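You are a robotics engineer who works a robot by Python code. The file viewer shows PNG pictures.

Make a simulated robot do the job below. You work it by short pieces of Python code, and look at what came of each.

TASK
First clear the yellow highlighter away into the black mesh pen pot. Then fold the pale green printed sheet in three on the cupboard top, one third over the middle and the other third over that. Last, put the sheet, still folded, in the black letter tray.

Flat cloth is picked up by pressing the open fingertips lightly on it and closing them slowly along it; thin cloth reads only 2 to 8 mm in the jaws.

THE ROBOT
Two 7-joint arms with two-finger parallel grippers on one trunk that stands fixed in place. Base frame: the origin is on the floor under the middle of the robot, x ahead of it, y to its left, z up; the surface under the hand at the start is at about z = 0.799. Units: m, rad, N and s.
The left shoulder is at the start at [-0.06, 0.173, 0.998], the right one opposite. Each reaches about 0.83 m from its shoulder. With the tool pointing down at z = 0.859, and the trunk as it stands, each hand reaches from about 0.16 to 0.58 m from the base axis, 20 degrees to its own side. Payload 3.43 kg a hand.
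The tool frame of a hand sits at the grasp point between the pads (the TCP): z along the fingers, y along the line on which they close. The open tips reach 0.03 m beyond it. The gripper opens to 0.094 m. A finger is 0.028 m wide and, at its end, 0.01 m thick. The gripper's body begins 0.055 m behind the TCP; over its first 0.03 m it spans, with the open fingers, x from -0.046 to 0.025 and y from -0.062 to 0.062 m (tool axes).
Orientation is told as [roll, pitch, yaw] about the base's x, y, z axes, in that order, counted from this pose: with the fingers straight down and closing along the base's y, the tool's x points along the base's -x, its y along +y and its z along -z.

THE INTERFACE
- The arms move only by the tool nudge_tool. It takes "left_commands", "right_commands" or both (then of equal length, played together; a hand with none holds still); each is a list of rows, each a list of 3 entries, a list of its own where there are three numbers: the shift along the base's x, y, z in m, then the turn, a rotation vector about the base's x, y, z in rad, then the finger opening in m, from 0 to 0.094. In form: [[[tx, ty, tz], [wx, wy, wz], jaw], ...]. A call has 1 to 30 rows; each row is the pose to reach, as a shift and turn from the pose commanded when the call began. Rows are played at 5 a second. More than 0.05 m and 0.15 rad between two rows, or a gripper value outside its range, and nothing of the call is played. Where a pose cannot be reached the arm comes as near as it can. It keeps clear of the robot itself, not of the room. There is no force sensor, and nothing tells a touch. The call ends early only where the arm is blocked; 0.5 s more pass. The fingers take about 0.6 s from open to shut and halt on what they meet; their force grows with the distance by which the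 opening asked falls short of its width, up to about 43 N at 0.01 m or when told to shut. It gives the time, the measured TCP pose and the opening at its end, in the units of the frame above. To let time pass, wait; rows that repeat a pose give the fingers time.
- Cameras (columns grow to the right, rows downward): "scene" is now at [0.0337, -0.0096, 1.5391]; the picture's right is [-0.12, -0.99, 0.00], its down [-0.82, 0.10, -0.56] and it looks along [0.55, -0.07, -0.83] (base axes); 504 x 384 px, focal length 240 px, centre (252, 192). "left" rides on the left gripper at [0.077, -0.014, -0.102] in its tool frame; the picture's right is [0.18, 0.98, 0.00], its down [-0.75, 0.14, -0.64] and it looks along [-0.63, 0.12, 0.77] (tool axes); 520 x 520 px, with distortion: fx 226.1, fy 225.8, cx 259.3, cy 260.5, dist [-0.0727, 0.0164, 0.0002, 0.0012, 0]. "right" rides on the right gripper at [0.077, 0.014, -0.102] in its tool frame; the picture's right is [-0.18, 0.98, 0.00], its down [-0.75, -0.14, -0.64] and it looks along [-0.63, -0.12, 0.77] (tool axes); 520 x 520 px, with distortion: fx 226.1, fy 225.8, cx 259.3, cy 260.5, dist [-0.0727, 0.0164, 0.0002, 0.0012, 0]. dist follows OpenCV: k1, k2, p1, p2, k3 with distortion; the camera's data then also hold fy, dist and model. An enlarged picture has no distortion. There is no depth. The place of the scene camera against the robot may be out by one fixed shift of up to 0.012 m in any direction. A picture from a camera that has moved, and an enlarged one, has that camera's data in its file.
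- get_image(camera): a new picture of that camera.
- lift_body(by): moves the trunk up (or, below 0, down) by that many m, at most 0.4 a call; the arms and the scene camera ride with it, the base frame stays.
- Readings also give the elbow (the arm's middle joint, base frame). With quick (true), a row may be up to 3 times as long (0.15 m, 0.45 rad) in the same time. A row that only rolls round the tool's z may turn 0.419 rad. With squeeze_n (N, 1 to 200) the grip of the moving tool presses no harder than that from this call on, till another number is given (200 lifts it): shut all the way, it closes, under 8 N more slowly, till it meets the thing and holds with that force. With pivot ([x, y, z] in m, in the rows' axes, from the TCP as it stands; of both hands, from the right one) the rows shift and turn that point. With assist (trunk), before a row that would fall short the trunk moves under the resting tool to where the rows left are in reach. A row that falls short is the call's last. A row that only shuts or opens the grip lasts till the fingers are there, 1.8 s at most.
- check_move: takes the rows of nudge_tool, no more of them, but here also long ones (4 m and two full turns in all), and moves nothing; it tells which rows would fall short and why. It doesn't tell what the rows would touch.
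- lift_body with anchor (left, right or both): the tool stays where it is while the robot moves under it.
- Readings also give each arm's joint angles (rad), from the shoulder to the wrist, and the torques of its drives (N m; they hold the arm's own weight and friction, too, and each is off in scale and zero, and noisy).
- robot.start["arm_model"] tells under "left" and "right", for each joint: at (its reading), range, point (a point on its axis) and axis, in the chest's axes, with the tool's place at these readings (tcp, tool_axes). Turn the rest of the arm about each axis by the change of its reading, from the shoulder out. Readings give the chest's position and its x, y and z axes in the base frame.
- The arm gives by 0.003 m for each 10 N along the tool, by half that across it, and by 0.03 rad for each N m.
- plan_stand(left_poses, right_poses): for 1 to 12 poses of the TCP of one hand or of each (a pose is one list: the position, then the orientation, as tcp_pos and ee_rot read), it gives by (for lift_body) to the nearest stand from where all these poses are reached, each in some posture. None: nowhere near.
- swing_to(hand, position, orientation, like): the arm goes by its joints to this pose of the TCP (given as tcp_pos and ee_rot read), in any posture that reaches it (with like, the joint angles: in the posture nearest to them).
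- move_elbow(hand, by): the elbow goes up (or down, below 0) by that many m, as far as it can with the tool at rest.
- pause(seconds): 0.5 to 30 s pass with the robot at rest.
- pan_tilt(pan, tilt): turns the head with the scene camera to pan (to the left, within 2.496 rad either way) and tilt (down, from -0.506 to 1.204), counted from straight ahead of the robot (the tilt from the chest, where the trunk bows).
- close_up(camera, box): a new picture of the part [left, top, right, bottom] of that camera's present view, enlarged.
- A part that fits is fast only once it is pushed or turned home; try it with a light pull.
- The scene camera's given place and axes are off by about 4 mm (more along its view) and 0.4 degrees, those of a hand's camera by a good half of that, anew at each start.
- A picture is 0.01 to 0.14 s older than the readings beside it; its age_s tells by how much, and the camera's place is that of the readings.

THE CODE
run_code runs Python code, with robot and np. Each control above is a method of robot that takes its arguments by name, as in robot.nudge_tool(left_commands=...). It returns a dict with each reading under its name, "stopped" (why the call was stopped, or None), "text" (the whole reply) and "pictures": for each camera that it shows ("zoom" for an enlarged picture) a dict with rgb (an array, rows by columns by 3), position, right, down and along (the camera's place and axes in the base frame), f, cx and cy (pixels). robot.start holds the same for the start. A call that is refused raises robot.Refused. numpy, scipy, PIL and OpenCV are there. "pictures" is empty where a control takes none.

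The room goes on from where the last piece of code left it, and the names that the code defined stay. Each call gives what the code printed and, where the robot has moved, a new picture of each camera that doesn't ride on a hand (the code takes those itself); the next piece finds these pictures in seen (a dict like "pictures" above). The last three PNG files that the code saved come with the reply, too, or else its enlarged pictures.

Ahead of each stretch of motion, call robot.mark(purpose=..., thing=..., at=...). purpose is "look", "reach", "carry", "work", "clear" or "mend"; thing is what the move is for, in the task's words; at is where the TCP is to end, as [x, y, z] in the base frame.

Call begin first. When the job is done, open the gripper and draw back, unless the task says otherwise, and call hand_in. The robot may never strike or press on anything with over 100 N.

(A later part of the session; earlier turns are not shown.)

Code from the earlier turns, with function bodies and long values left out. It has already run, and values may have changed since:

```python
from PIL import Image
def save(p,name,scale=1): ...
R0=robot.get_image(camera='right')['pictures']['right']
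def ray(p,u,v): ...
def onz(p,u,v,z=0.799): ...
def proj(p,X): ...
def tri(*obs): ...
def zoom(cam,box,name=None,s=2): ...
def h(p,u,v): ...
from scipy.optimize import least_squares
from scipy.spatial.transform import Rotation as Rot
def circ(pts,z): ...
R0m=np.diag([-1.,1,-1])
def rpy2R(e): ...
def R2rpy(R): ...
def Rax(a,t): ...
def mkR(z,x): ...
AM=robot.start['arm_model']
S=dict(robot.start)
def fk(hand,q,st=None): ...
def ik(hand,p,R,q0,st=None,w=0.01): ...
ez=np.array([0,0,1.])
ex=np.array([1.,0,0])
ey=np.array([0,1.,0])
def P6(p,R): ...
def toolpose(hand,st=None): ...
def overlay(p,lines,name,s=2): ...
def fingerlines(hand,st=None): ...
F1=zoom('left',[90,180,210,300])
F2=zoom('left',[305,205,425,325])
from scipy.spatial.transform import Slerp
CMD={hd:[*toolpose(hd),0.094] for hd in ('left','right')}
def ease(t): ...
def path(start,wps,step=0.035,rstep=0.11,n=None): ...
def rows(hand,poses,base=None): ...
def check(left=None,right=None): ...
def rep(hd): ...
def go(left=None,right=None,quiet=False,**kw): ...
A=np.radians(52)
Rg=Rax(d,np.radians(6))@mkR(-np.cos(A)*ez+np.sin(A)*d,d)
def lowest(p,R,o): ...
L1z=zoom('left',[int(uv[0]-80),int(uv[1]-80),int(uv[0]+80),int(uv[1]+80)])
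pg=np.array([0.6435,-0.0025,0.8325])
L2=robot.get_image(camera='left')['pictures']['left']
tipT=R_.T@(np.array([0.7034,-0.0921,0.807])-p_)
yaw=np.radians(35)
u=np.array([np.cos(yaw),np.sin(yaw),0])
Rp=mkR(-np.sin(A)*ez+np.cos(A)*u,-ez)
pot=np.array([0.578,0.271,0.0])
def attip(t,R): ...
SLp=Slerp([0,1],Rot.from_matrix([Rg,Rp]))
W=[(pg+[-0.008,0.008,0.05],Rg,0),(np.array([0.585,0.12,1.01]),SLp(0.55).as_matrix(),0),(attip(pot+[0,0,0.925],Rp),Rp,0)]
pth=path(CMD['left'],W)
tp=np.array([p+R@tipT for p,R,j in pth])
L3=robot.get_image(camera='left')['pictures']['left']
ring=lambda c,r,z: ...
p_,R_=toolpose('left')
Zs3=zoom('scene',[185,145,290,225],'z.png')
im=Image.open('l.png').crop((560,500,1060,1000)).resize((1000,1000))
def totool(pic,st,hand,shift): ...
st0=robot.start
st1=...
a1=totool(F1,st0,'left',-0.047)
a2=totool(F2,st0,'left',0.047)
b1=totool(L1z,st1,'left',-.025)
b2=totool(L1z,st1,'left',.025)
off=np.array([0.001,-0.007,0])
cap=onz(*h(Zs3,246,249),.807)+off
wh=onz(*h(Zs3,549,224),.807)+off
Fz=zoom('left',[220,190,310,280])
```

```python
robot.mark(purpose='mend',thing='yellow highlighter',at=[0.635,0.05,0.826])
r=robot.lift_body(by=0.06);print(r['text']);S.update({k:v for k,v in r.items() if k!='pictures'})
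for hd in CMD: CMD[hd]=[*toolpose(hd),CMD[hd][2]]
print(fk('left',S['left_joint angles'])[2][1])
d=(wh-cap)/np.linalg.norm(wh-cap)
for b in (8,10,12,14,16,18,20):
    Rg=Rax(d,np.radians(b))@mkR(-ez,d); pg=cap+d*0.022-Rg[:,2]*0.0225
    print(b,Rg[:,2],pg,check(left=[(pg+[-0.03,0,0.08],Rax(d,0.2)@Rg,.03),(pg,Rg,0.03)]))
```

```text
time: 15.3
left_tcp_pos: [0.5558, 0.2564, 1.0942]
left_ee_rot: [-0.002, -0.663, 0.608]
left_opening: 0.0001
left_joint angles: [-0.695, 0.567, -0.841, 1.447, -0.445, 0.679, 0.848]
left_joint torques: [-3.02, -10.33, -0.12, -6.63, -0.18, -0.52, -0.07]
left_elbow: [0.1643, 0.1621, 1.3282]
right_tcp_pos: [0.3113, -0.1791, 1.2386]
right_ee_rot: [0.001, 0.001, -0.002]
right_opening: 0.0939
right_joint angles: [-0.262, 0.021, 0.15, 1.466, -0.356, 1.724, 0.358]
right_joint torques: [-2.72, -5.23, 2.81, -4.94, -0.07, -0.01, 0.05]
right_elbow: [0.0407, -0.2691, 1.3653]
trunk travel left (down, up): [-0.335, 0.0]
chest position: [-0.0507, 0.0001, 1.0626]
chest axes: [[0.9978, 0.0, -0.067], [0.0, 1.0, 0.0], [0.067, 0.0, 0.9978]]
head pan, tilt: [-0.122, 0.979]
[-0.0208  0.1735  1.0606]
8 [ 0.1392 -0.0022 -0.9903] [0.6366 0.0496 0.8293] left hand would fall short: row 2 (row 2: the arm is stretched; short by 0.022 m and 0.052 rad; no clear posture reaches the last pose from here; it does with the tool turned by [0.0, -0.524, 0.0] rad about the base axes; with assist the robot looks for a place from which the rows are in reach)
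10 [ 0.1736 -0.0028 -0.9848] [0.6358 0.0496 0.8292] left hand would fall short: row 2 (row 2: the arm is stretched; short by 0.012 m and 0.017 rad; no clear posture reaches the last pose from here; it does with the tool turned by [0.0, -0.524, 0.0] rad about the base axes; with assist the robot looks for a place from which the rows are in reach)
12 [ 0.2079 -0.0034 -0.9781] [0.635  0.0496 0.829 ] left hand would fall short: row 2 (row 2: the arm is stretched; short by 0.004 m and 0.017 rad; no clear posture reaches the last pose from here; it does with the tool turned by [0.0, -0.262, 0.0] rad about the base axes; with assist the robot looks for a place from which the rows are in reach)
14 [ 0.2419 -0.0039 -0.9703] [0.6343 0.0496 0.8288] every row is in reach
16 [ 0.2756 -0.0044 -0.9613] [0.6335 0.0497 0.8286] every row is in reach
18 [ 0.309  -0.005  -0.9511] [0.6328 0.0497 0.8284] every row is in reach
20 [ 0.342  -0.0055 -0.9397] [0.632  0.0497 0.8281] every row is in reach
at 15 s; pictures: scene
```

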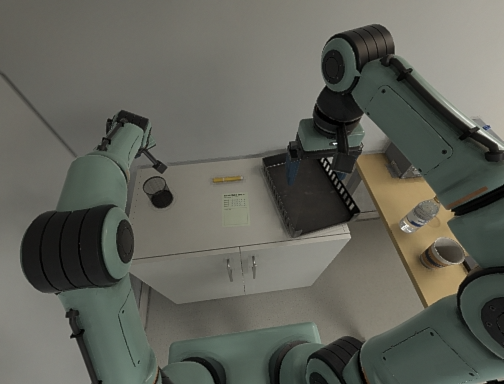

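```python
Rg=Rax(d,np.radians(14.5))@mkR(-ez,d); pg=cap+d*0.023-Rg[:,2]*0.0235
pre=pg-Rg[:,2]*0.035
SLp=Slerp([0,1],Rot.from_matrix([CMD['left'][1],Rg]))
pth=path(CMD['left'],[(np.array([0.585,0.10,0.97]),SLp(0.65).as_matrix(),0.03),(pre,Rg,0.032)])
print(len(pth),check(left=pth+[(pg,Rg,.03)]))
go(left=pth)
L1=robot.get_image(camera='left')['pictures']['left']
uv=proj(L1,cap+d*0.05);print(uv)
L1z=zoom('left',[int(uv[0]-110),int(uv[1]-110),int(uv[0]+110),int(uv[1]+110)]);overlay(L1z,[([cap,wh],'red')],'z.png')
```

```text
13 every row is in reach
NOTE None ["left joints allow a turn about the tool's z of: [5.061, -1.396]"]
t 18.5 chest [-0.0489, -0.0002, 1.0627]
left tcp [0.6274 0.0484 0.861 ] err mm [ 2.3 -0.4 -2.6] rot err [ 0.0021  0.005  -0.0006] open 0.0319 
   q [-0.389, 1.314, -0.592, 0.656, 0.19, 0.993, 1.702] tau [-6.05, -19.72, -0.55, -5.93, 0.14, -0.42, -0.02]
[265.8497 170.6645]
at 18 s; pictures: scene, z.png
```

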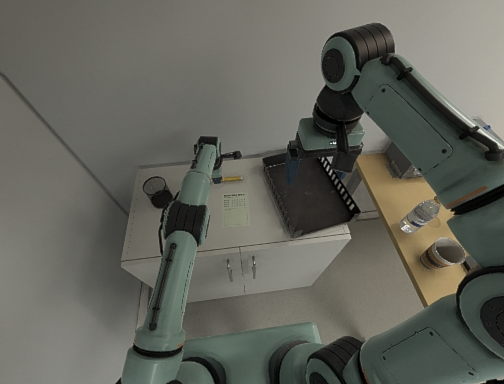

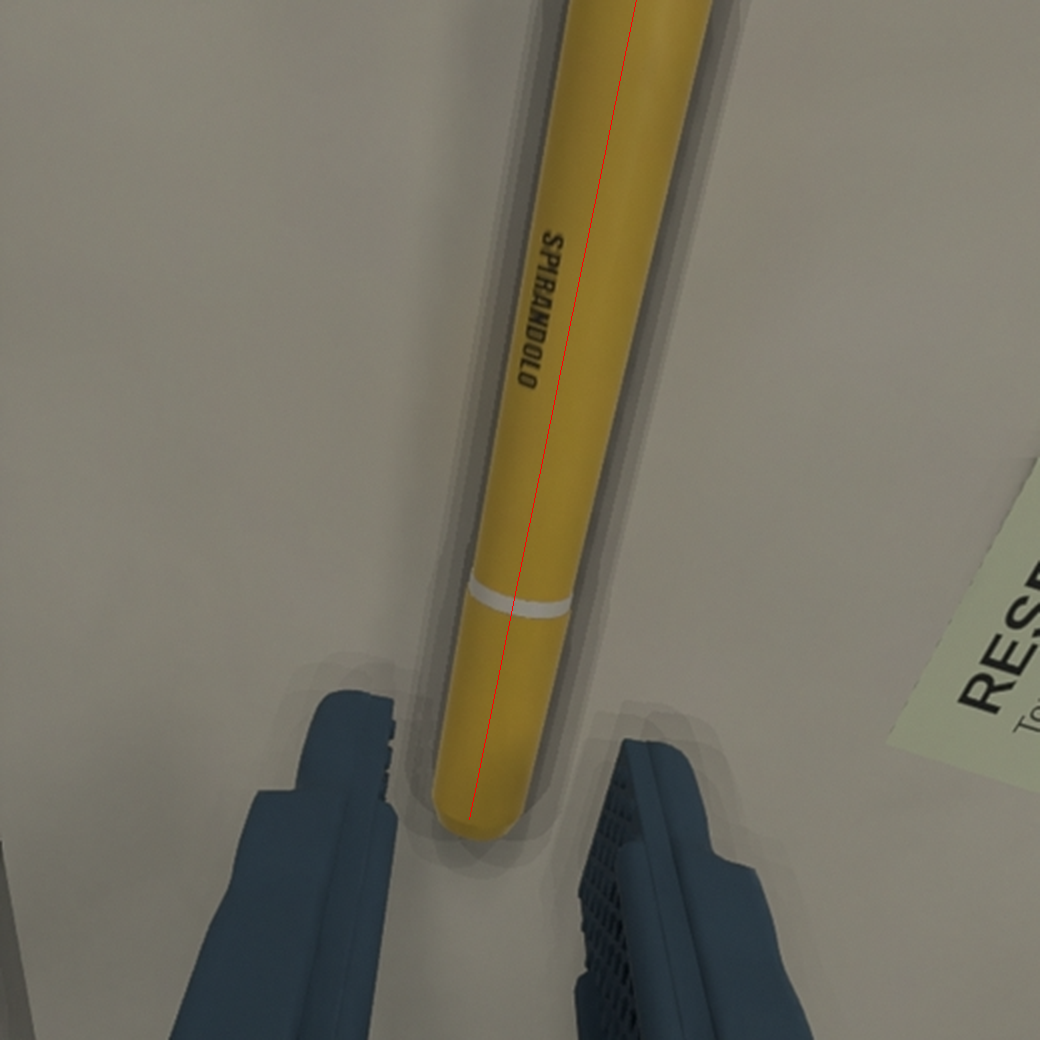

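```python
cap=onz(*h(L1z,478,818),.807);m=onz(*h(L1z,640,2),.807);d=(m-cap)/np.linalg.norm(m-cap);wh=cap+d*0.123;print(cap,wh)
CMD['left'][0],CMD['left'][1]=toolpose('left')
pg=cap+d*0.023-Rg[:,2]*0.0235;print(pg)
pth=path(CMD['left'],[(pg+[0,0,0.001],Rg,0.025)],step=0.012)
go(left=pth)
```

```text
[0.6385 0.0708 0.807 ] [ 0.6376 -0.0522  0.807 ]
[0.6324 0.0479 0.8298]
NOTE None ["left joints allow a turn about the tool's z of: [4.887, -1.396]"]
t 19.7 chest [-0.0493, -0.0002, 1.0627]
left tcp [0.6316 0.0485 0.8347] err mm [-0.8  0.6  3.9] rot err [ 0.0029 -0.005   0.0003] open 0.0259 
   q [-0.358, 1.379, -0.585, 0.6, 0.194, 0.965, 1.707] tau [-5.0, -17.35, -0.25, -4.66, 0.13, -0.29, -0.06]
at 20 s; pictures: scene
```

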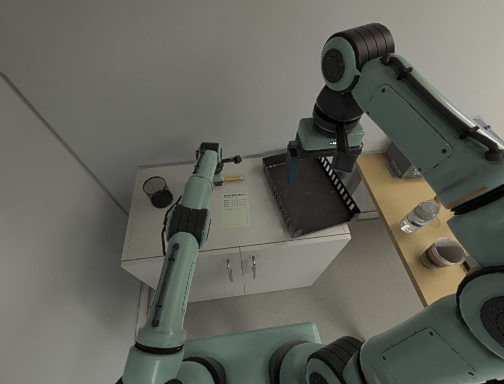

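```python
Fz=zoom('left',[200,150,340,290]);overlay(Fz,fingerlines('left')+[([cap,wh],'lime')],'l.png')
Zs3=zoom('scene',[185,135,275,205],'z.png')
```

```text
at 20 s; pictures: l.png, z.png
```

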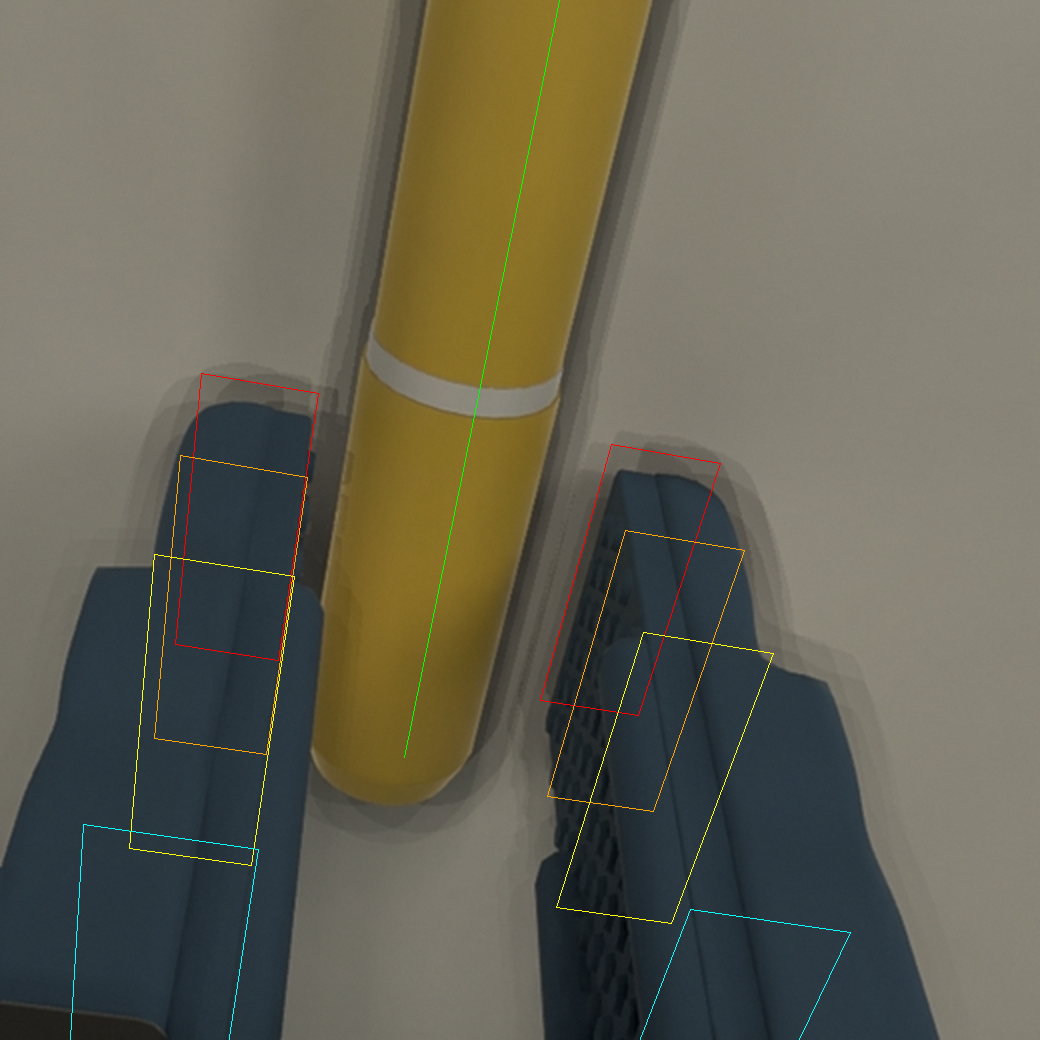

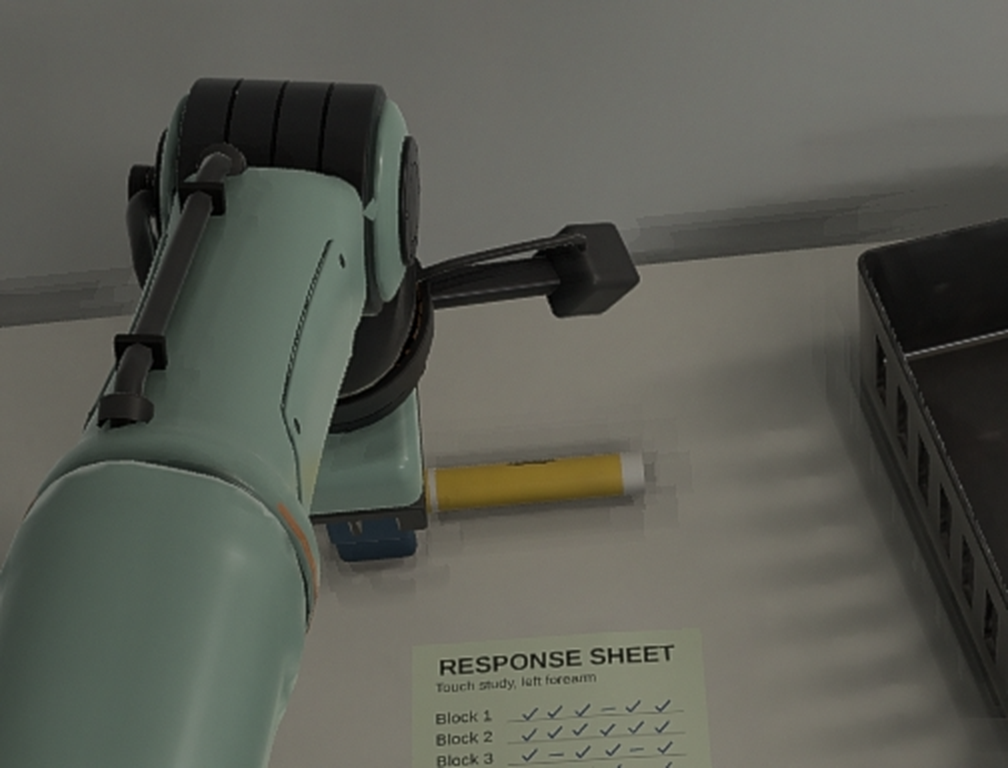

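```python
pc=CMD['left'][0]-[0,0,0.001]
go(left=[(pc,Rg,0.02),(pc,Rg,0.0),(pc,Rg,0.0),(pc,Rg,0.0),(pc,Rg,0.0)],squeeze_n=20)
p_,R_=toolpose('left');tipT=R_.T@(wh-p_);capT=R_.T@(cap-p_);print(tipT,capT)
robot.mark(purpose='carry',thing='yellow highlighter',at=[0.57,0.27,0.915])
go(left=path(CMD['left'],[(pc+[-0.01,0,0.03],Rg,0)],step=0.015))
p_,R_=toolpose('left')
L2=robot.get_image(camera='left')['pictures']['left'];overlay(L2,[([p_+R_@capT,p_+R_@tipT],'red')],'l.png')
```

```text
NOTE None ["left joints allow a turn about the tool's z of: [4.887, -1.396]"]
t 21.3 chest [-0.0493, -0.0003, 1.0626]
left tcp [0.6317 0.0462 0.8347] err mm [-0.7 -1.7  4.9] rot err [-0.0011 -0.0039  0.0003] open 0.0161 
   q [-0.354, 1.382, -0.583, 0.597, 0.195, 0.965, 1.705] tau [-4.32, -17.05, -0.71, -4.85, -0.08, -0.19, -0.07]
[ 0.0983 -0.0001  0.0288] [-0.0247  0.0009  0.0284]
NOTE None ["left joints allow a turn about the tool's z of: [5.061, -1.396]"]
t 22.7 chest [-0.0489, -0.0002, 1.0626]
left tcp [0.6231 0.0485 0.8621] err mm [0.7 0.6 2.3] rot err [ 0.0009 -0.0039  0.0003] open 0.0161 
   q [-0.414, 1.278, -0.59, 0.747, 0.187, 0.935, 1.695] tau [-5.13, -18.41, -0.86, -6.42, 0.04, -0.27, 0.0]
at 23 s; pictures: scene, l.png
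```

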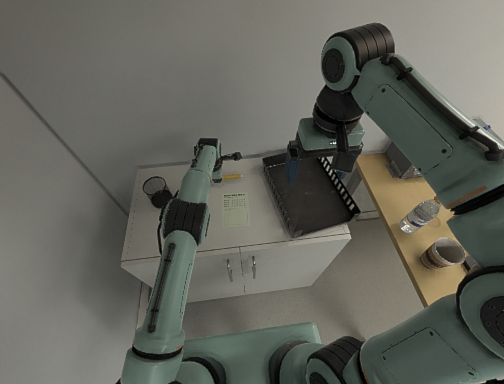

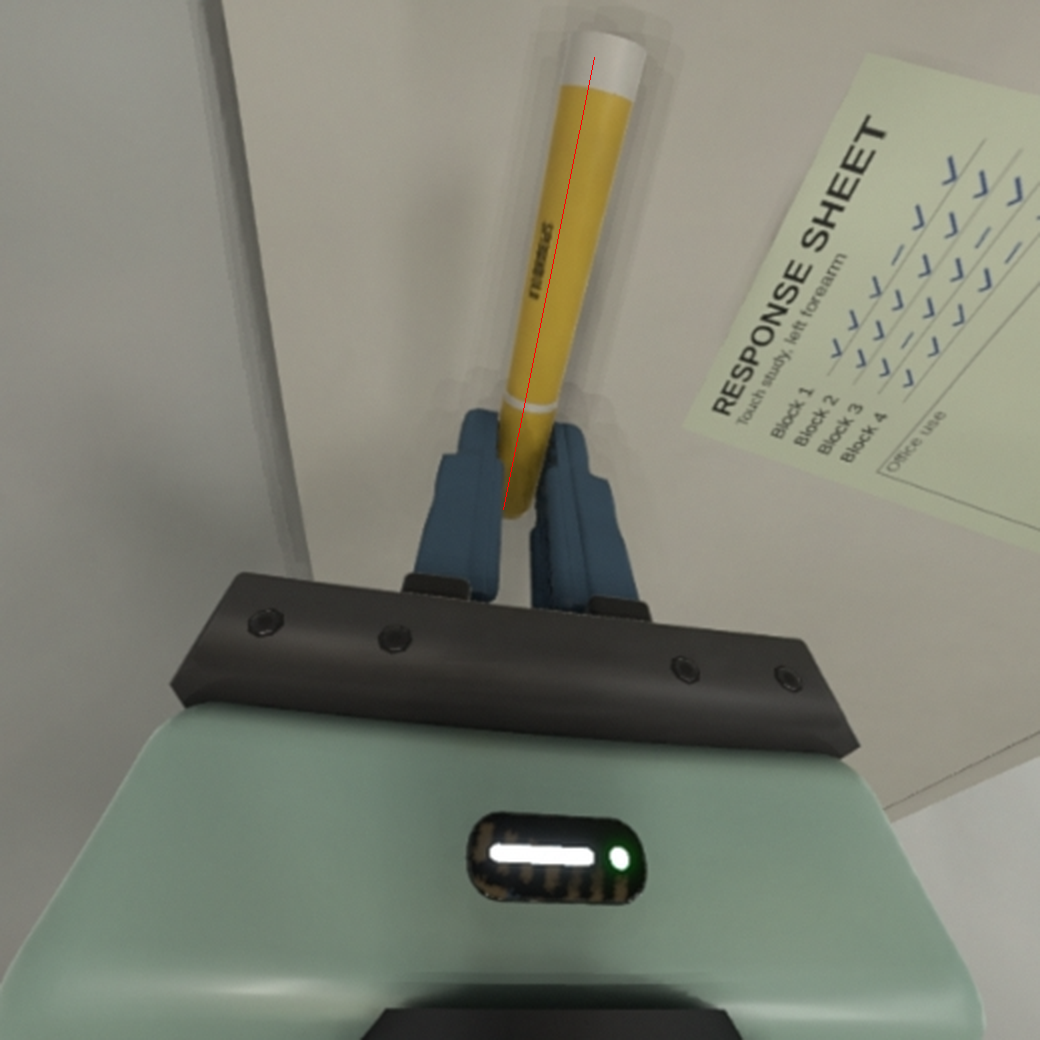

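```python
CMD['left'][0]=CMD['left'][0]+[0.001,0,0.0015]
tipT=np.array([0.0983,0.001,0.027])
yaw=np.radians(25);u=np.array([np.cos(yaw),np.sin(yaw),0]);B=np.radians(20);Rp=mkR(np.cos(B)*u-np.sin(B)*ez,-ez)
pot=np.array([0.579,0.270,0.0])
SLp=Slerp([0,1],Rot.from_matrix([Rg,Rp]))
W=[(np.array([0.585,0.12,0.95]),SLp(0.45).as_matrix(),0),(attip(pot+[0,0,0.92]-u*0.008,Rp),Rp,0)]
pth=path(CMD['left'],W,step=0.025,rstep=0.085)
pend=attip(pot+[0,0,0.808]-u*0.018,Rp)
print(len(pth),check(left=pth+[(pend,Rp,0)]))
tp=np.array([p+R@tipT for p,R,j in pth]);print(tp[::2])
```

```text
22 every row is in reach
[[ 0.626  -0.0493  0.8359]
 [ 0.6132 -0.0382  0.8435]
 [ 0.5958 -0.0178  0.8542]
 [ 0.5816  0.0069  0.8638]
 [ 0.5718  0.0353  0.8723]
 [ 0.5672  0.067   0.8798]
 [ 0.5649  0.1028  0.8875]
 [ 0.5643  0.1424  0.8957]
 [ 0.5655  0.1853  0.9043]
 [ 0.5684  0.231   0.9132]
 [ 0.5713  0.2626  0.9192]]
at 23 s; pictures: scene
```

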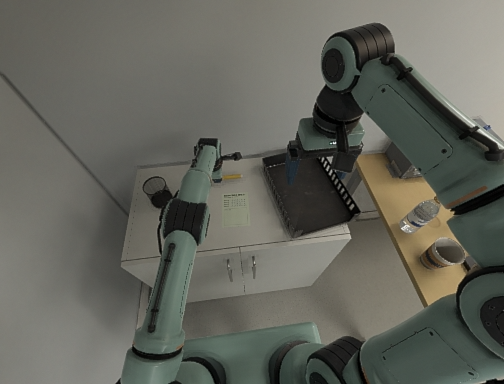

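```python
W=[(np.array([0.585,0.12,0.975]),SLp(0.45).as_matrix(),0),(attip(pot+[0,0,0.925]-u*0.008,Rp),Rp,0)]
pth=path(CMD['left'],W,step=0.025,rstep=0.085)
print(np.array([p+R@tipT for p,R,j in pth])[-7:])
go(left=pth)
p_,R_=toolpose('left')
L3=robot.get_image(camera='left')['pictures']['left']
overlay(L3,[(ring(pot,.041,.897),'red'),([p_+R_@capT,p_+R_@tipT],'cyan')],'l.png')
Zs3=zoom('scene',[105,115,235,215]);overlay(Zs3,[(ring(pot-off,.041,.897),'red'),([p_+R_@capT-off,p_+R_@tipT-off],'cyan')],'z.png')
```

```text
[[0.5647 0.1635 0.9185]
 [0.5655 0.1853 0.9208]
 [0.5668 0.2078 0.9228]
 [0.5684 0.231  0.9242]
 [0.5702 0.2506 0.9248]
 [0.5713 0.2626 0.925 ]
 [0.5717 0.2666 0.925 ]]
NOTE None ["left joints allow a turn about the tool's z of: [5.411, -5.585]"]
t 27.5 chest [-0.0485, -0.0002, 1.063]
left tcp [0.5782 0.2684 1.0259] err mm [-1.4 -0.8 -0.7] rot err [-0.0033 -0.0019  0.0013] open 0.0161 
   q [-0.923, 1.323, -1.569, 1.874, -0.382, -0.449, 1.382] tau [-3.65, -11.32, -7.21, -3.5, 0.61, -0.36, -0.06]
at 27 s; pictures: scene, l.png, z.png
```

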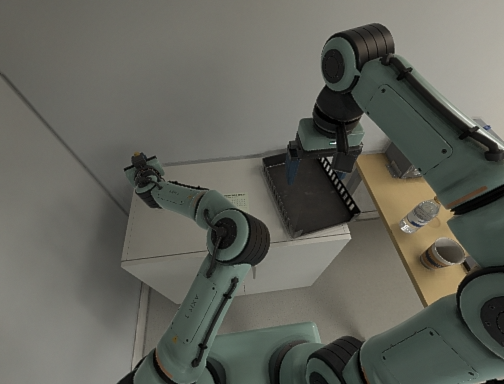

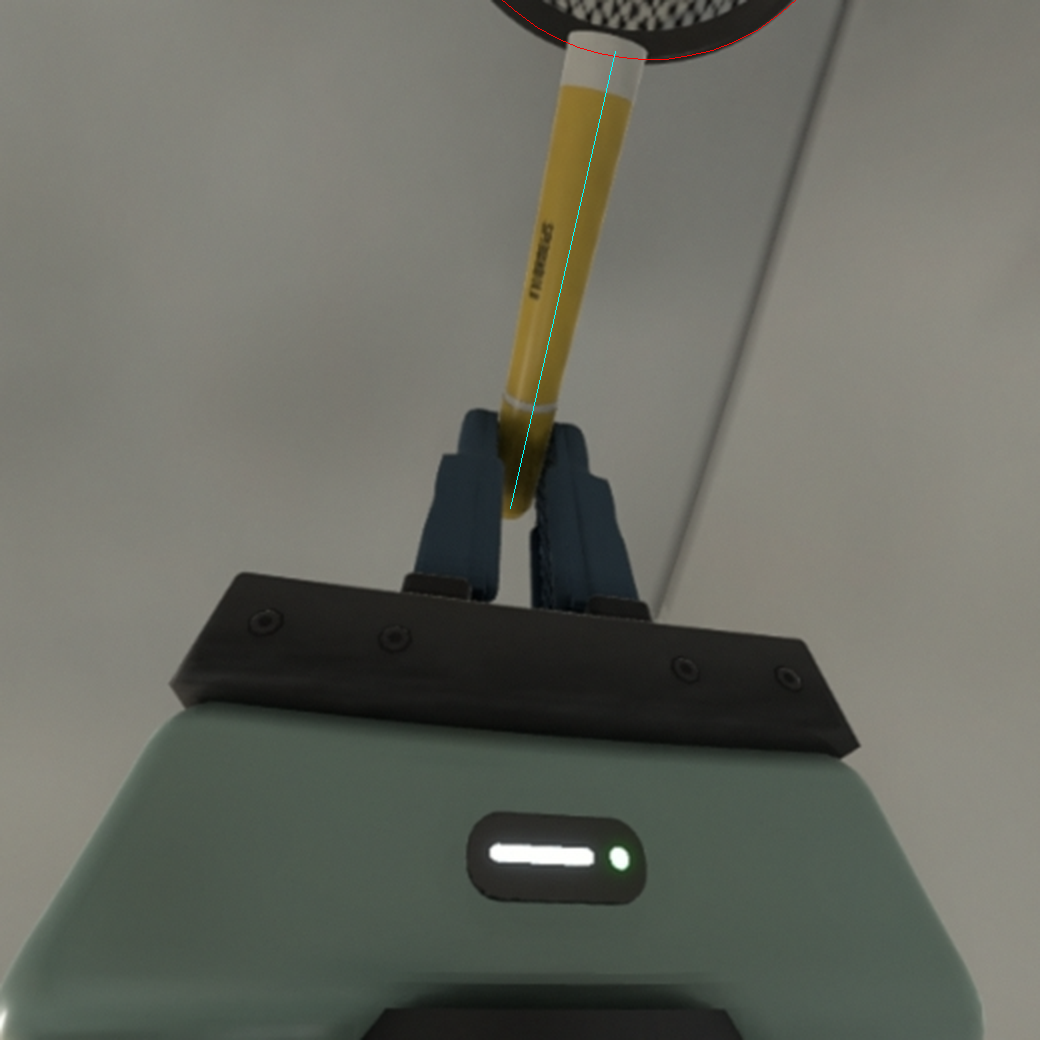

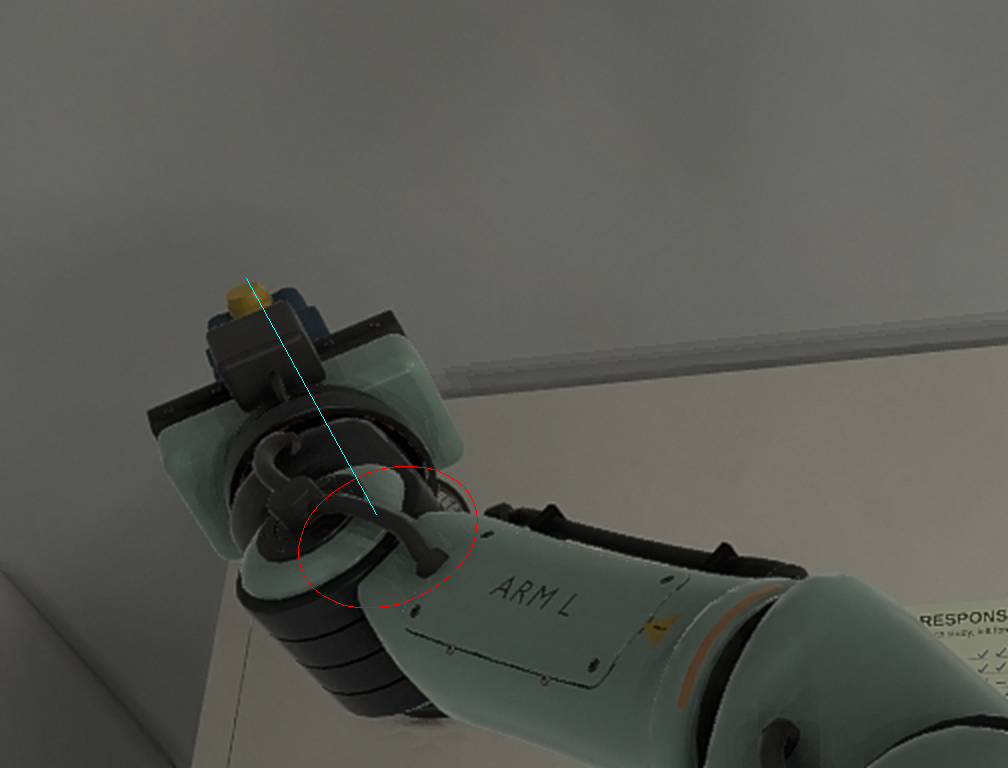

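```python
robot.mark(purpose='carry',thing='yellow highlighter',at=[float(v) for v in pend])
pend=attip(pot+[0,0,0.809]-u*0.017,Rp)
go(left=path(CMD['left'],[(pend,Rp,0)],step=0.022))
print(S['left_elbow'])
p_,R_=toolpose('left')
L3=robot.get_image(camera='left')['pictures']['left']
overlay(L3,[(ring(pot,.041,.897),'red'),([p_+R_@capT,p_+R_@tipT],'cyan')],'l.png')
```

```text
NOTE None ["left joints allow a turn about the tool's z of: [5.061, -5.236]"]
t 29.6 chest [-0.0485, -0.0002, 1.063]
left tcp [0.5707 0.2655 0.9118] err mm [-0.8  0.1  1.2] rot err [-0.0033 -0.0041  0.0005] open 0.0161 
   q [-0.831, 1.649, -1.497, 1.883, -0.072, -0.569, 1.403] tau [-3.88, -12.8, -7.28, -0.92, 0.74, -0.33, -0.03]
[0.2251, -0.0369, 1.0898]
at 30 s; pictures: scene, l.png
```

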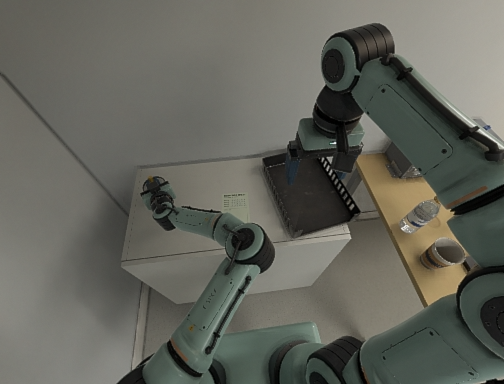

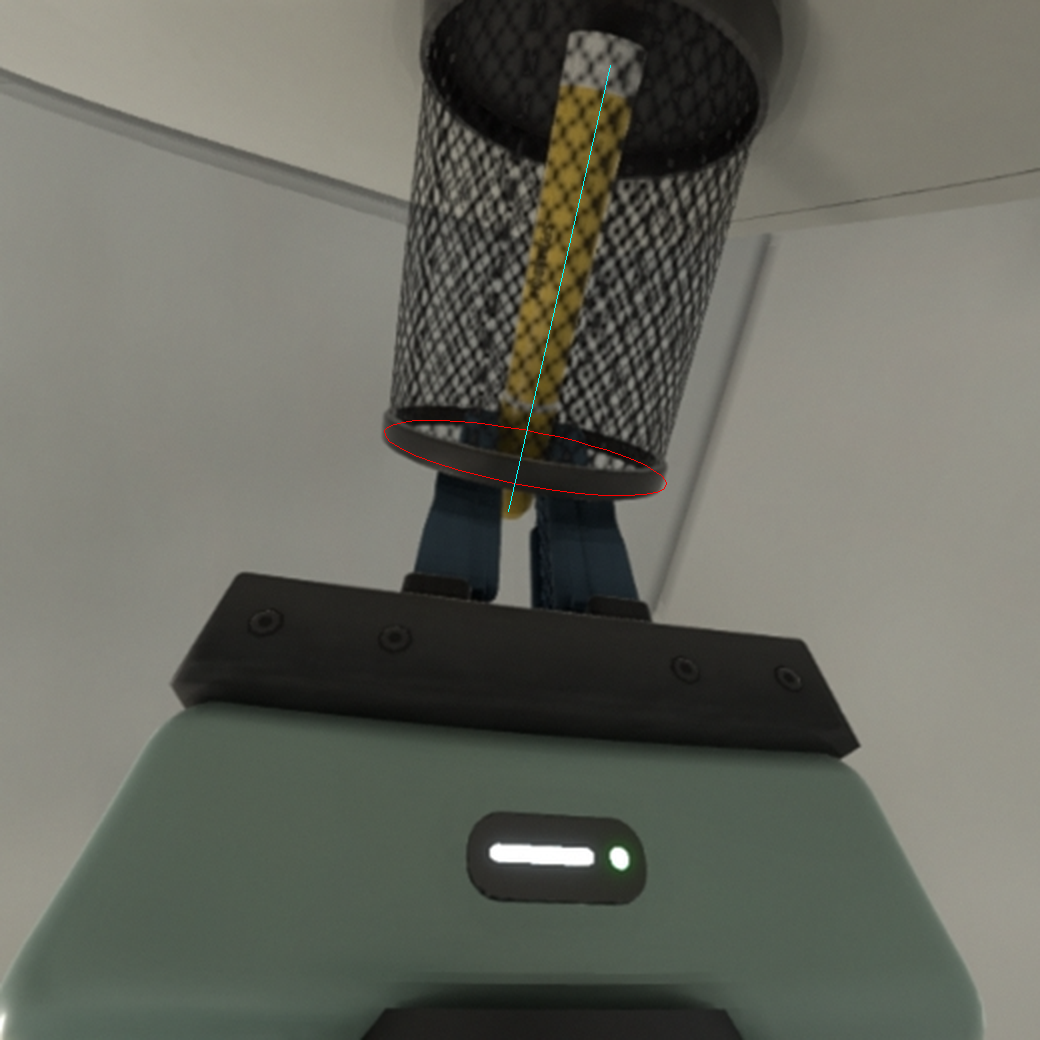

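```python
pb=pend-u*0.075+ez*0.06
robot.mark(purpose='clear',thing='yellow highlighter',at=[float(v) for v in pb])
st=[pend,Rp,0.028]
go(left=[(pend,Rp,0.028)]*3+path(st,[(pend-u*0.02+ez*0.025,Rp,0.028),(pb,Rp,0.028)],step=0.025))
L3=robot.get_image(camera='left')['pictures']['left'];overlay(L3,[(ring(pot,.041,.897),'red')],'l.png')
```

```text
NOTE None ["left joints allow a turn about the tool's z of: [5.236, -5.236]"]
t 32.1 chest [-0.0491, -0.0002, 1.0625]
left tcp [0.5022 0.2334 0.971 ] err mm [-1.3 -0.3  0.4] rot err [-0.0042 -0.0023  0.0005] open 0.0278 
   q [-1.087, 1.531, -1.534, 2.185, -0.162, -0.607, 1.379] tau [-3.79, -11.35, -7.11, -1.12, 0.6, -0.22, -0.08]
at 32 s; pictures: scene, l.png
```

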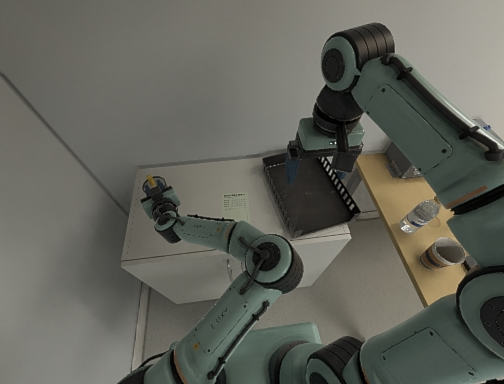

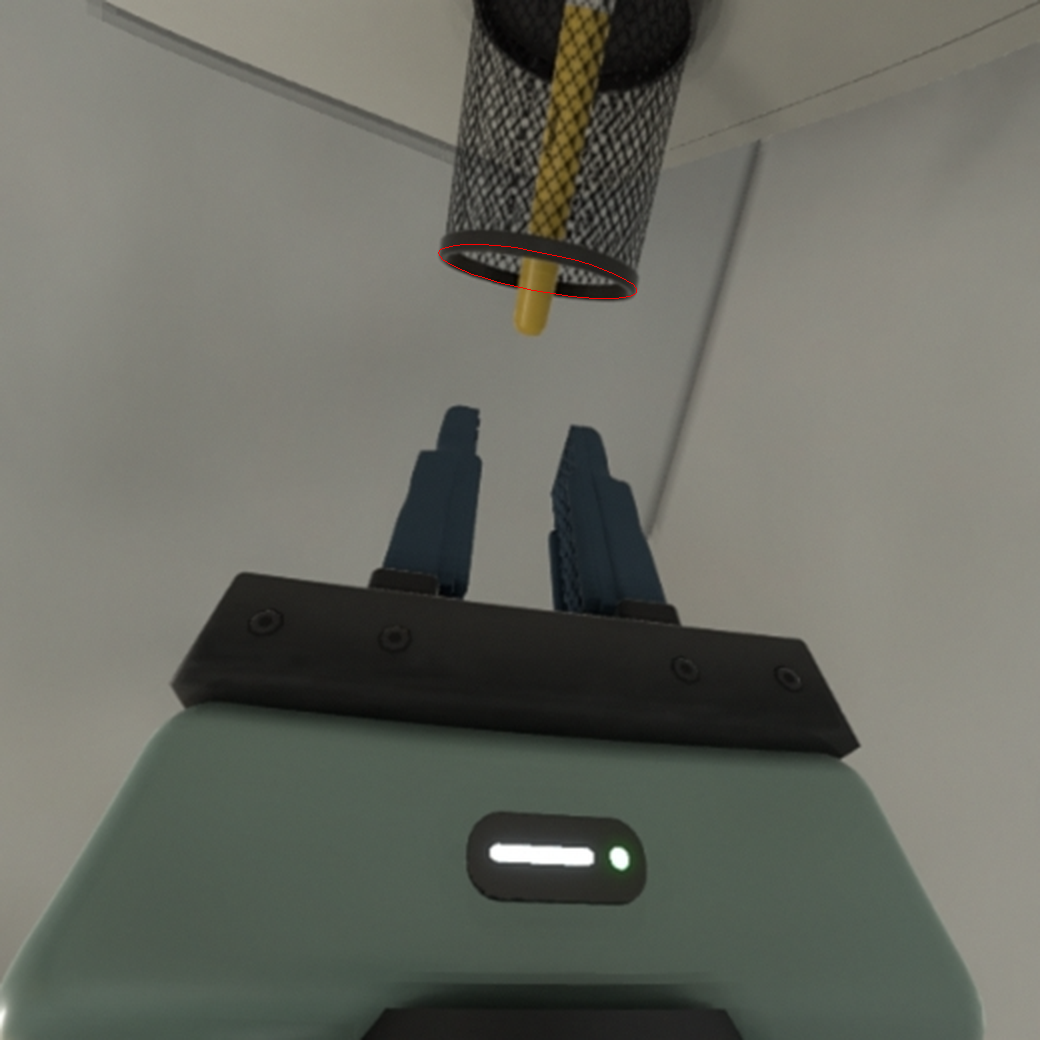

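```python
S0=robot.start['pictures']['scene']
print('left wall foot',onz(S0,137,285,0),onz(S0,127,380,0))
print('wood table edge',[onz(S0,*q,z) for q in ((362,155),(436,303)) for z in (0.72,0.76)])
print('bottle',tri((S0,416,220),h(R0,150,385)),'cup',tri((S0,440,254),h(R0,70,270)), 'cap',onz(*h(R0,20,470),0.92))
Re=zoom('right',[240,70,420,250],'r.png')
def postures(hand,p,R,st=None,n=40):
    rg=np.array(AM[hand]['range']);rs=np.random.RandomState(0);out=[]
    for i in range(n):
        q,e1,e2=ik(hand,p,R,rg[:,0]+rs.rand(7)*(rg[:,1]-rg[:,0]),st,w=0.002)
        if e1<0.001 and e2<0.005:
            out.append((np.min(np.minimum(q-rg[:,0],rg[:,1]-q)[:6]),q,fk(hand,q,st)[2][3]))
    return sorted(out,key=lambda t:-t[0])
for nm,st in (('top',S),('start',robot.start)):
  for y in (-0.1,0.0,0.1):
    print(nm,y)
    for m,q,e in postures('left',np.array([0.30,y,0.82]),mkR(ex,ez),st,16)[:3]: print('  ',round(m,2),q,e)
    if nm=='top': print(robot.plan_stand(left_poses=[P6([0.28,y,0.81],mkR(ex,s)) for s in (ey,ez,-ey)])['text'],robot.plan_stand(right_poses=[P6([0.28,-y,0.81],mkR(ex,s)) for s in (ey,ez,-ey)])['text'])
```

```text
left wall foot [0.4642 0.6471 0.    ] [-0.0006  0.6319  0.    ]
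wood table edge [array([ 0.7203, -0.602 ,  0.72  ]), array([ 0.6867, -0.573 ,  0.76  ]), array([ 0.0928, -0.598 ,  0.72  ]), array([ 0.0899, -0.5693,  0.76  ])]
bottle (array([ 0.3603, -0.6507,  0.7621]), [0.0035, 0.0035]) cup (array([ 0.2298, -0.6666,  0.7529]), [0.003, 0.003]) cap [ 0.3739 -0.7066  0.92  ]
top -0.1
   0.42 [-1.2683  1.593  -0.2297  2.0567  1.2138 -1.591  -2.9394] [ 0.0886 -0.1272  1.1184]
   0.31 [-1.1652  1.5727 -0.1593  2.0567  1.1512 -1.695  -2.982 ] [ 0.1175 -0.1152  1.1185]
   0.28 [-1.1341  1.5681 -0.1377  2.0569 -2.0101  1.7259  0.1454] [ 0.126  -0.1111  1.1179]
code25:18: UserWarning: Gimbal lock detected. Setting third angle to zero since it is not possible to uniquely determine all angles.
  if nm=='top': print(robot.plan_stand(left_poses=[P6([0.28,y,0.81],mkR(ex,s)) for s in (ey,ez,-ey)])['text'],robot.plan_stand(right_poses=[P6([0.28,-y,0.81],mkR(ex,s)) for s in (ey,ez,-ey)])['text'])
by: -0.1 by: -0.1
top 0.0
   0.24 [-1.0986  1.6295 -0.2834  2.3047  1.089  -1.7708 -2.6615] [ 0.138  -0.1083  1.0962]
   0.12 [-0.9809  1.5991 -0.2236  2.3049 -2.1161  1.8838  0.4144] [ 0.1691 -0.0885  1.0966]
   0.1 [-1.8186  1.9566 -0.5518  2.3048  1.3485 -0.9914 -2.3793] [-0.0745 -0.144   1.021 ]
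by: -0.1 by: -0.1
top 0.1
   0.11 [ 1.2725  1.853   0.505   2.4565 -1.1375 -1.5401  1.5448] [0.071  0.3978 0.8445]
   0.09 [ 1.4953  1.9745  0.5406  2.4565 -1.1904 -1.3034  1.4419] [0.0037 0.3855 0.8163]
   0.02 [-0.8588  1.729  -0.4348  2.4565  0.9469 -1.9871 -2.3978] [ 0.1964 -0.0688  1.046 ]
by: None by: None
start -0.1
   0.42 [-1.3771  1.404  -0.4607  2.1408  1.152  -1.4234 -2.982 ] [ 0.037  -0.1144  1.1137]
   0.42 [-1.377   1.4039 -0.4606  2.1408  1.1518 -1.4236 -2.982 ] [ 0.0371 -0.1144  1.1138]
   0.24 [-1.0147  1.2926 -0.1437  2.141  -2.1838  1.7694 -0.0348] [ 0.1336 -0.0606  1.1146]
start 0.0
   0.17 [-1.1053  1.3406 -0.4314  2.399   0.928  -1.7159 -2.7896] [ 0.117  -0.0759  1.1091]
   0.07 [-0.8434  1.2536 -0.2303  2.3992 -2.3476  1.9322  0.1614] [ 0.1769 -0.0211  1.1075]
   0.07 [-0.8412  1.253  -0.2286  2.3989  0.7926 -1.9336 -2.982 ] [ 0.1773 -0.0206  1.1075]
start 0.1
at 32 s; pictures: scene, r.png
```

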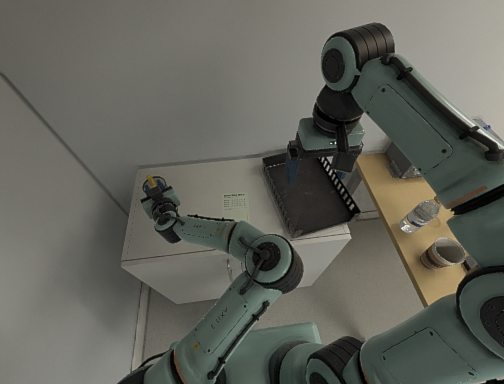

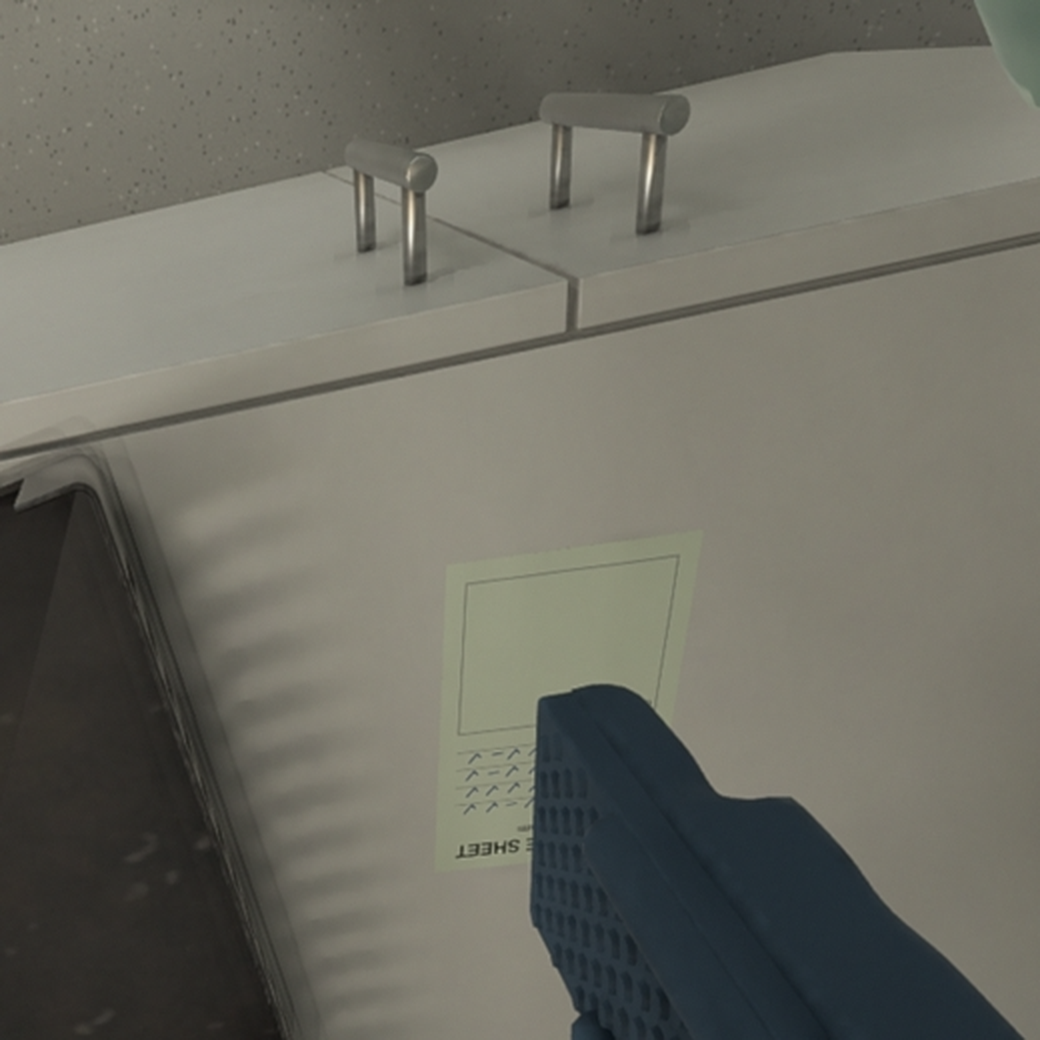

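```python
import warnings;warnings.filterwarnings('ignore')
def Rroll(deg,pitch=0):
    f=np.radians(deg);return Rax(ey,np.radians(pitch))@mkR(ex,np.cos(f)*ez+np.sin(f)*ey)
def chest(dz):
    x=-0.0884+0.60*dz; a=0.1477-1.25*dz
    return {'chest position':[x,0,1.0024+dz],'chest axes':[[np.cos(a),0,-np.sin(a)],[0,1,0],[np.sin(a),0,np.cos(a)]]}
for yc in (0.0,0.03,0.06,0.09,0.12):
    ps=[P6([0.27,yc+0.07,0.80],Rroll(90)),P6([0.27,yc-0.07,0.80],Rroll(-90)),P6([0.31,yc+0.025,0.85],Rroll(1)),P6([0.31,yc-0.025,0.85],Rroll(1)),P6([0.28,yc,0.82],Rroll(-70)),P6([0.28,yc,0.82],Rroll(70))]
    print(yc,robot.plan_stand(right_poses=ps)['text'])
st=chest(-0.04)
for y in (-0.02,0.05,0.12):
    print(y)
    for sw in (0.75,0.85,0.95):
      for q0 in ([-1.2,1.7,-.5,2.2,1.1,-1.5,-1.5],[-1.2,1.7,-.5,2.2,-2.0,1.5,1.5],[1.2,1.7,.5,2.2,-1.1,-1.5,1.5],[1.2,1.7,.5,2.2,2.0,1.5,-1.5]):
        p=np.array([0.30,y,0.815]);R=Rroll(0);rg=np.array(AM['right']['range'])
        def f(q):
            P,Rr,pts,_=fk('right',q,st); return np.r_[(P-p)*5,Rot.from_matrix(Rr@R.T).as_rotvec(),pts[3][2]-sw]
        r=least_squares(f,q0,bounds=(rg[:,0]+.02,rg[:,1]-.02))
        if np.linalg.norm(r.fun[:6])<0.005: print('  ',sw,r.x,fk('right',r.x,st)[2][3])
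```

```text
0.0 by: None
0.03 by: None
0.06 by: None
0.09 by: None
0.12 by: None
-0.02
   0.75 [ 0.7456  1.8459  1.0515  2.4626 -0.748  -1.7611  1.2699] [ 0.1258 -0.311   0.75  ]
   0.75 [ 0.7454  1.846   1.0515  2.4629  2.3935  1.7614 -1.8718] [ 0.1259 -0.311   0.75  ]
   0.85 [-1.8375  2.0395 -1.1087  2.4622  0.8028 -0.77   -1.9741] [-0.136   0.1434  0.9116]
   0.85 [-1.8373  2.0395 -1.1083  2.4624 -2.3386  0.7704  1.1675] [-0.136   0.1434  0.9116]
   0.95 [-1.7654  1.906  -1.072   2.4629  0.8573 -0.8822 -2.1191] [-0.112   0.1496  0.95  ]
   0.95 [-1.7653  1.906  -1.0716  2.463  -2.284   0.8827  1.0225] [-0.112   0.1496  0.95  ]
0.05
   0.75 [ 0.486   1.9147  1.0858  2.3    -0.7411 -1.875   1.2649] [ 0.1593 -0.2355  0.75  ]
   0.75 [ 0.4859  1.9147  1.0858  2.3003  2.4004  1.8753 -1.8768] [ 0.1593 -0.2355  0.75  ]
   0.85 [-1.974   2.0395 -1.1319  2.2997  0.9795 -0.5209 -2.2243] [-0.1731  0.1356  0.9169]
   0.85 [-1.9739  2.0395 -1.1315  2.2998 -2.1619  0.5213  0.9173] [-0.1731  0.1356  0.9169]
   0.95 [-1.9151  1.9271 -1.0909  2.3003  1.0371 -0.63   -2.3529] [-0.1561  0.1425  0.95  ]
   0.95 [-1.915   1.927  -1.0905  2.3004 -2.1042  0.6305  0.7887] [-0.156   0.1425  0.95  ]
0.12
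   0.75 [ 0.2636  2.0013  1.158   2.0977 -0.7394 -1.9014  1.2632] [ 0.1669 -0.1637  0.75  ]
   0.75 [ 0.2635  2.0013  1.158   2.0979  2.4021  1.9017 -1.8785] [ 0.1669 -0.1636  0.75  ]
   0.85 [-2.0216  2.0395 -1.1756  2.0975  1.3788 -0.3664 -2.6907] [-0.1854  0.1321  0.9194]
   0.85 [-2.0216  2.0395 -1.1752  2.0974 -1.7626  0.3668  0.4509] [-0.1854  0.1321  0.9194]
   0.95 [-1.9719  1.9355 -1.1232  2.0981  1.369  -0.4821 -2.7477] [-0.1719  0.1384  0.95  ]
   0.95 [-1.9718  1.9354 -1.1228  2.098  -1.7724  0.4826  0.3939] [-0.1719  0.1384  0.95  ]
at 32 s; pictures: scene
```

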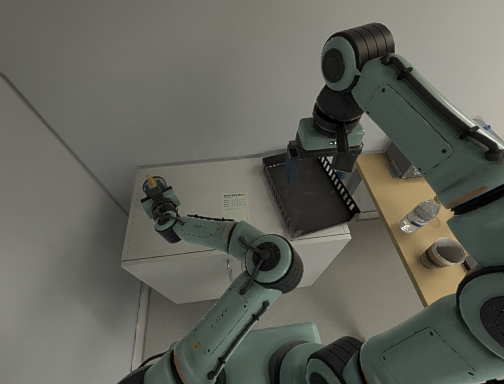

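```python
from scipy.optimize import minimize
def best(hand,p,R,st,q0):
    rg=np.array(AM[hand]['range'])
    def eq(x):
        P,Rr,_,_=fk(hand,x[:7],st); return np.r_[(P-p)*5,Rot.from_matrix(Rr@R.T).as_rotvec()]
    def ineq(x): return np.r_[(x[:6]-rg[:6,0]),(rg[:6,1]-x[:6])]-x[7]
    r=minimize(lambda x:-x[7],np.r_[q0,0],constraints=[{'type':'eq','fun':eq},{'type':'ineq','fun':ineq}],method='SLSQP',options={'maxiter':40,'ftol':1e-4})
    return r.x[7] if np.linalg.norm(eq(r.x))<0.005 else -9,r.x[:7],fk(hand,r.x[:7],st)[2][3]
for dz in (0.06,0.0,-0.06,-0.12):
    st=chest(dz);print('dz',dz)
    for y in (-0.1,0.0,0.08,0.16,0.24,0.30,0.36):
        m,q,e=best('left',np.array([0.29,y,0.81]),Rroll(0),st,[0.8,1.8,0.8,2.3,-0.9,-1.6,1.5] if y<0.2 else [1.8,1.5,0.5,2.4,-0.5,-1.0,1.0])
        print('  ',y,round(m,2),q,e)
```

```text
dz 0.06
   -0.1 -0.08 [ 0.3589  2.1384  0.7108  2.0385 -0.8354 -2.086   1.5659] [0.2109 0.1709 0.835 ]
   0.0 0.05 [ 0.7497  2.0049  0.5325  2.2849 -1.0082 -1.9526  1.5383] [0.1783 0.2841 0.8308]
   0.08 0.15 [ 1.0698  1.844   0.4467  2.4138 -1.1085 -1.7451  1.5999] [0.121  0.3749 0.8503]
   0.16 0.1 [ 1.2934  1.6137  0.4197  2.4687 -1.1541 -1.5625  1.7868] [0.0682 0.4437 0.9055]
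   0.24 0.12 [ 2.1268  1.8855  0.8044  2.441  -1.2532 -0.5579  1.7053] [-0.1734  0.3824  0.8633]
   0.3 0.2 [ 2.0523  1.6456  0.8657  2.3685 -1.3701 -0.6456  2.0734] [-0.157   0.4353  0.9241]
   0.36 0.31 [ 1.9415  1.3823  0.8188  2.2574 -1.4568 -0.8258  2.4214] [-0.1198  0.4761  0.9957]
dz 0.0
   -0.1 0.02 [ 0.3516  2.0399  0.938   2.136  -0.8083 -1.9875  1.3808] [0.1831 0.1819 0.7819]
   0.0 0.14 [ 0.7149  1.9203  0.8132  2.3939 -0.8912 -1.8679  1.3736] [0.1508 0.2909 0.78  ]
   0.08 0.03 [ 0.9913  1.7462  0.7459  2.5335 -0.9078 -1.7171  1.4751] [0.1068 0.379  0.8094]
   0.16 -0.03 [ 1.2322  1.5024  0.7209  2.5944 -0.9145 -1.5384  1.6924] [0.0537 0.4512 0.8739]
   0.24 0.0 [ 1.6376  1.4622  0.8929  2.5636 -0.9654 -1.1022  1.8103] [-0.0674  0.4823  0.8992]
   0.3 0.08 [ 1.9109  1.5694  1.0991  2.4839 -0.9764 -0.7094  1.8544] [-0.1538  0.4635  0.8883]
   0.36 0.2 [ 2.0243  1.5835  1.2337  2.3646 -1.0888 -0.4828  2.0664] [-0.1863  0.4539  0.8965]
dz -0.06
   -0.1 0.11 [ 0.3006  1.9539  1.1889  2.1784 -0.727  -1.9016  1.2159] [0.1566 0.1803 0.7313]
   0.0 0.12 [ 0.6442  1.8577  1.1294  2.4427 -0.7231 -1.8028  1.2119] [0.1276 0.2852 0.7281]
   0.08 -0.02 [ 0.9064  1.6563  1.0895  2.5884 -0.6513 -1.6974  1.3611] [0.0946 0.3768 0.7688]
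   0.16 -0.09 [ 1.1838  1.402   1.0836  2.6529 -0.6112 -1.5081  1.6102] [0.0374 0.4542 0.842 ]
   0.24 -0.05 [ 1.6153  1.5742  1.3126  2.6201 -0.564  -0.9941  1.5064] [-0.1024  0.4739  0.8139]
   0.3 0.03 [ 1.7616  1.3845  1.34    2.5363 -0.6679 -0.8396  1.8254] [-0.1345  0.4909  0.8824]
   0.36 0.15 [ 1.6957  0.8538  1.0625  2.4124 -0.9495 -1.0768  2.5254] [-0.0743  0.4823  1.0326]
dz -0.12
   -0.1 0.19 [ 0.2135  1.8738  1.4464  2.1633 -0.6273 -1.8214  1.0588] [0.131  0.1678 0.6834]
   0.0 0.14 [ 0.535   1.8181  1.4617  2.4252 -0.5509 -1.7424  1.0338] [0.106  0.266  0.6733]
   0.08 -0.0 [ 0.81    1.5753  1.4423  2.5685 -0.3849 -1.6721  1.2456] [0.0824 0.368  0.727 ]
   0.16 -0.07 [ 1.1262  1.2511  1.4353  2.6317 -0.287  -1.4839  1.5924] [0.0253 0.4533 0.8264]
   0.24 -9 [-1.7245 -0.4617 -3.8836  3.3909 -2.5454 -1.322   1.7549] [-0.0705  0.4269  1.0665]
   0.3 -0.16 [ 2.416  -1.1009  1.5708  2.5174 -0.1157 -1.9179  4.0401] [0.1531 0.0691 0.9886]
   0.36 -13.59 [  7.1232   6.5101   6.4809   2.3954 -16.4487   1.4327  -6.3258] [0.018  0.3485 1.1019]
at 32 s; pictures: none, as the robot has not moved
```

```python
for x in (0.29,0.305):
  for y in (-0.04,0.0,0.04,0.08,0.12,0.16):
    print(x,y,[robot.plan_stand(right_poses=[P6([x,y,z],Rroll(f))])['by'] for f,z in ((90,0.80),(1,0.85),(-90,0.80))])
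```

```text
0.29 -0.04 [-0.1, None, -0.1]
0.29 0.0 [-0.1, None, -0.1]
0.29 0.04 [-0.1, None, -0.1]
0.29 0.08 [-0.1, -0.3, -0.1]
0.29 0.12 [None, -0.3, None]
0.29 0.16 [-0.3, -0.1, -0.3]
0.305 -0.04 [-0.1, None, -0.1]
0.305 0.0 [-0.1, None, -0.1]
0.305 0.04 [-0.1, None, -0.1]
0.305 0.08 [-0.1, -0.3, -0.1]
0.305 0.12 [None, -0.3, None]
0.305 0.16 [-0.3, -0.3, -0.3]
at 32 s; pictures: scene
```

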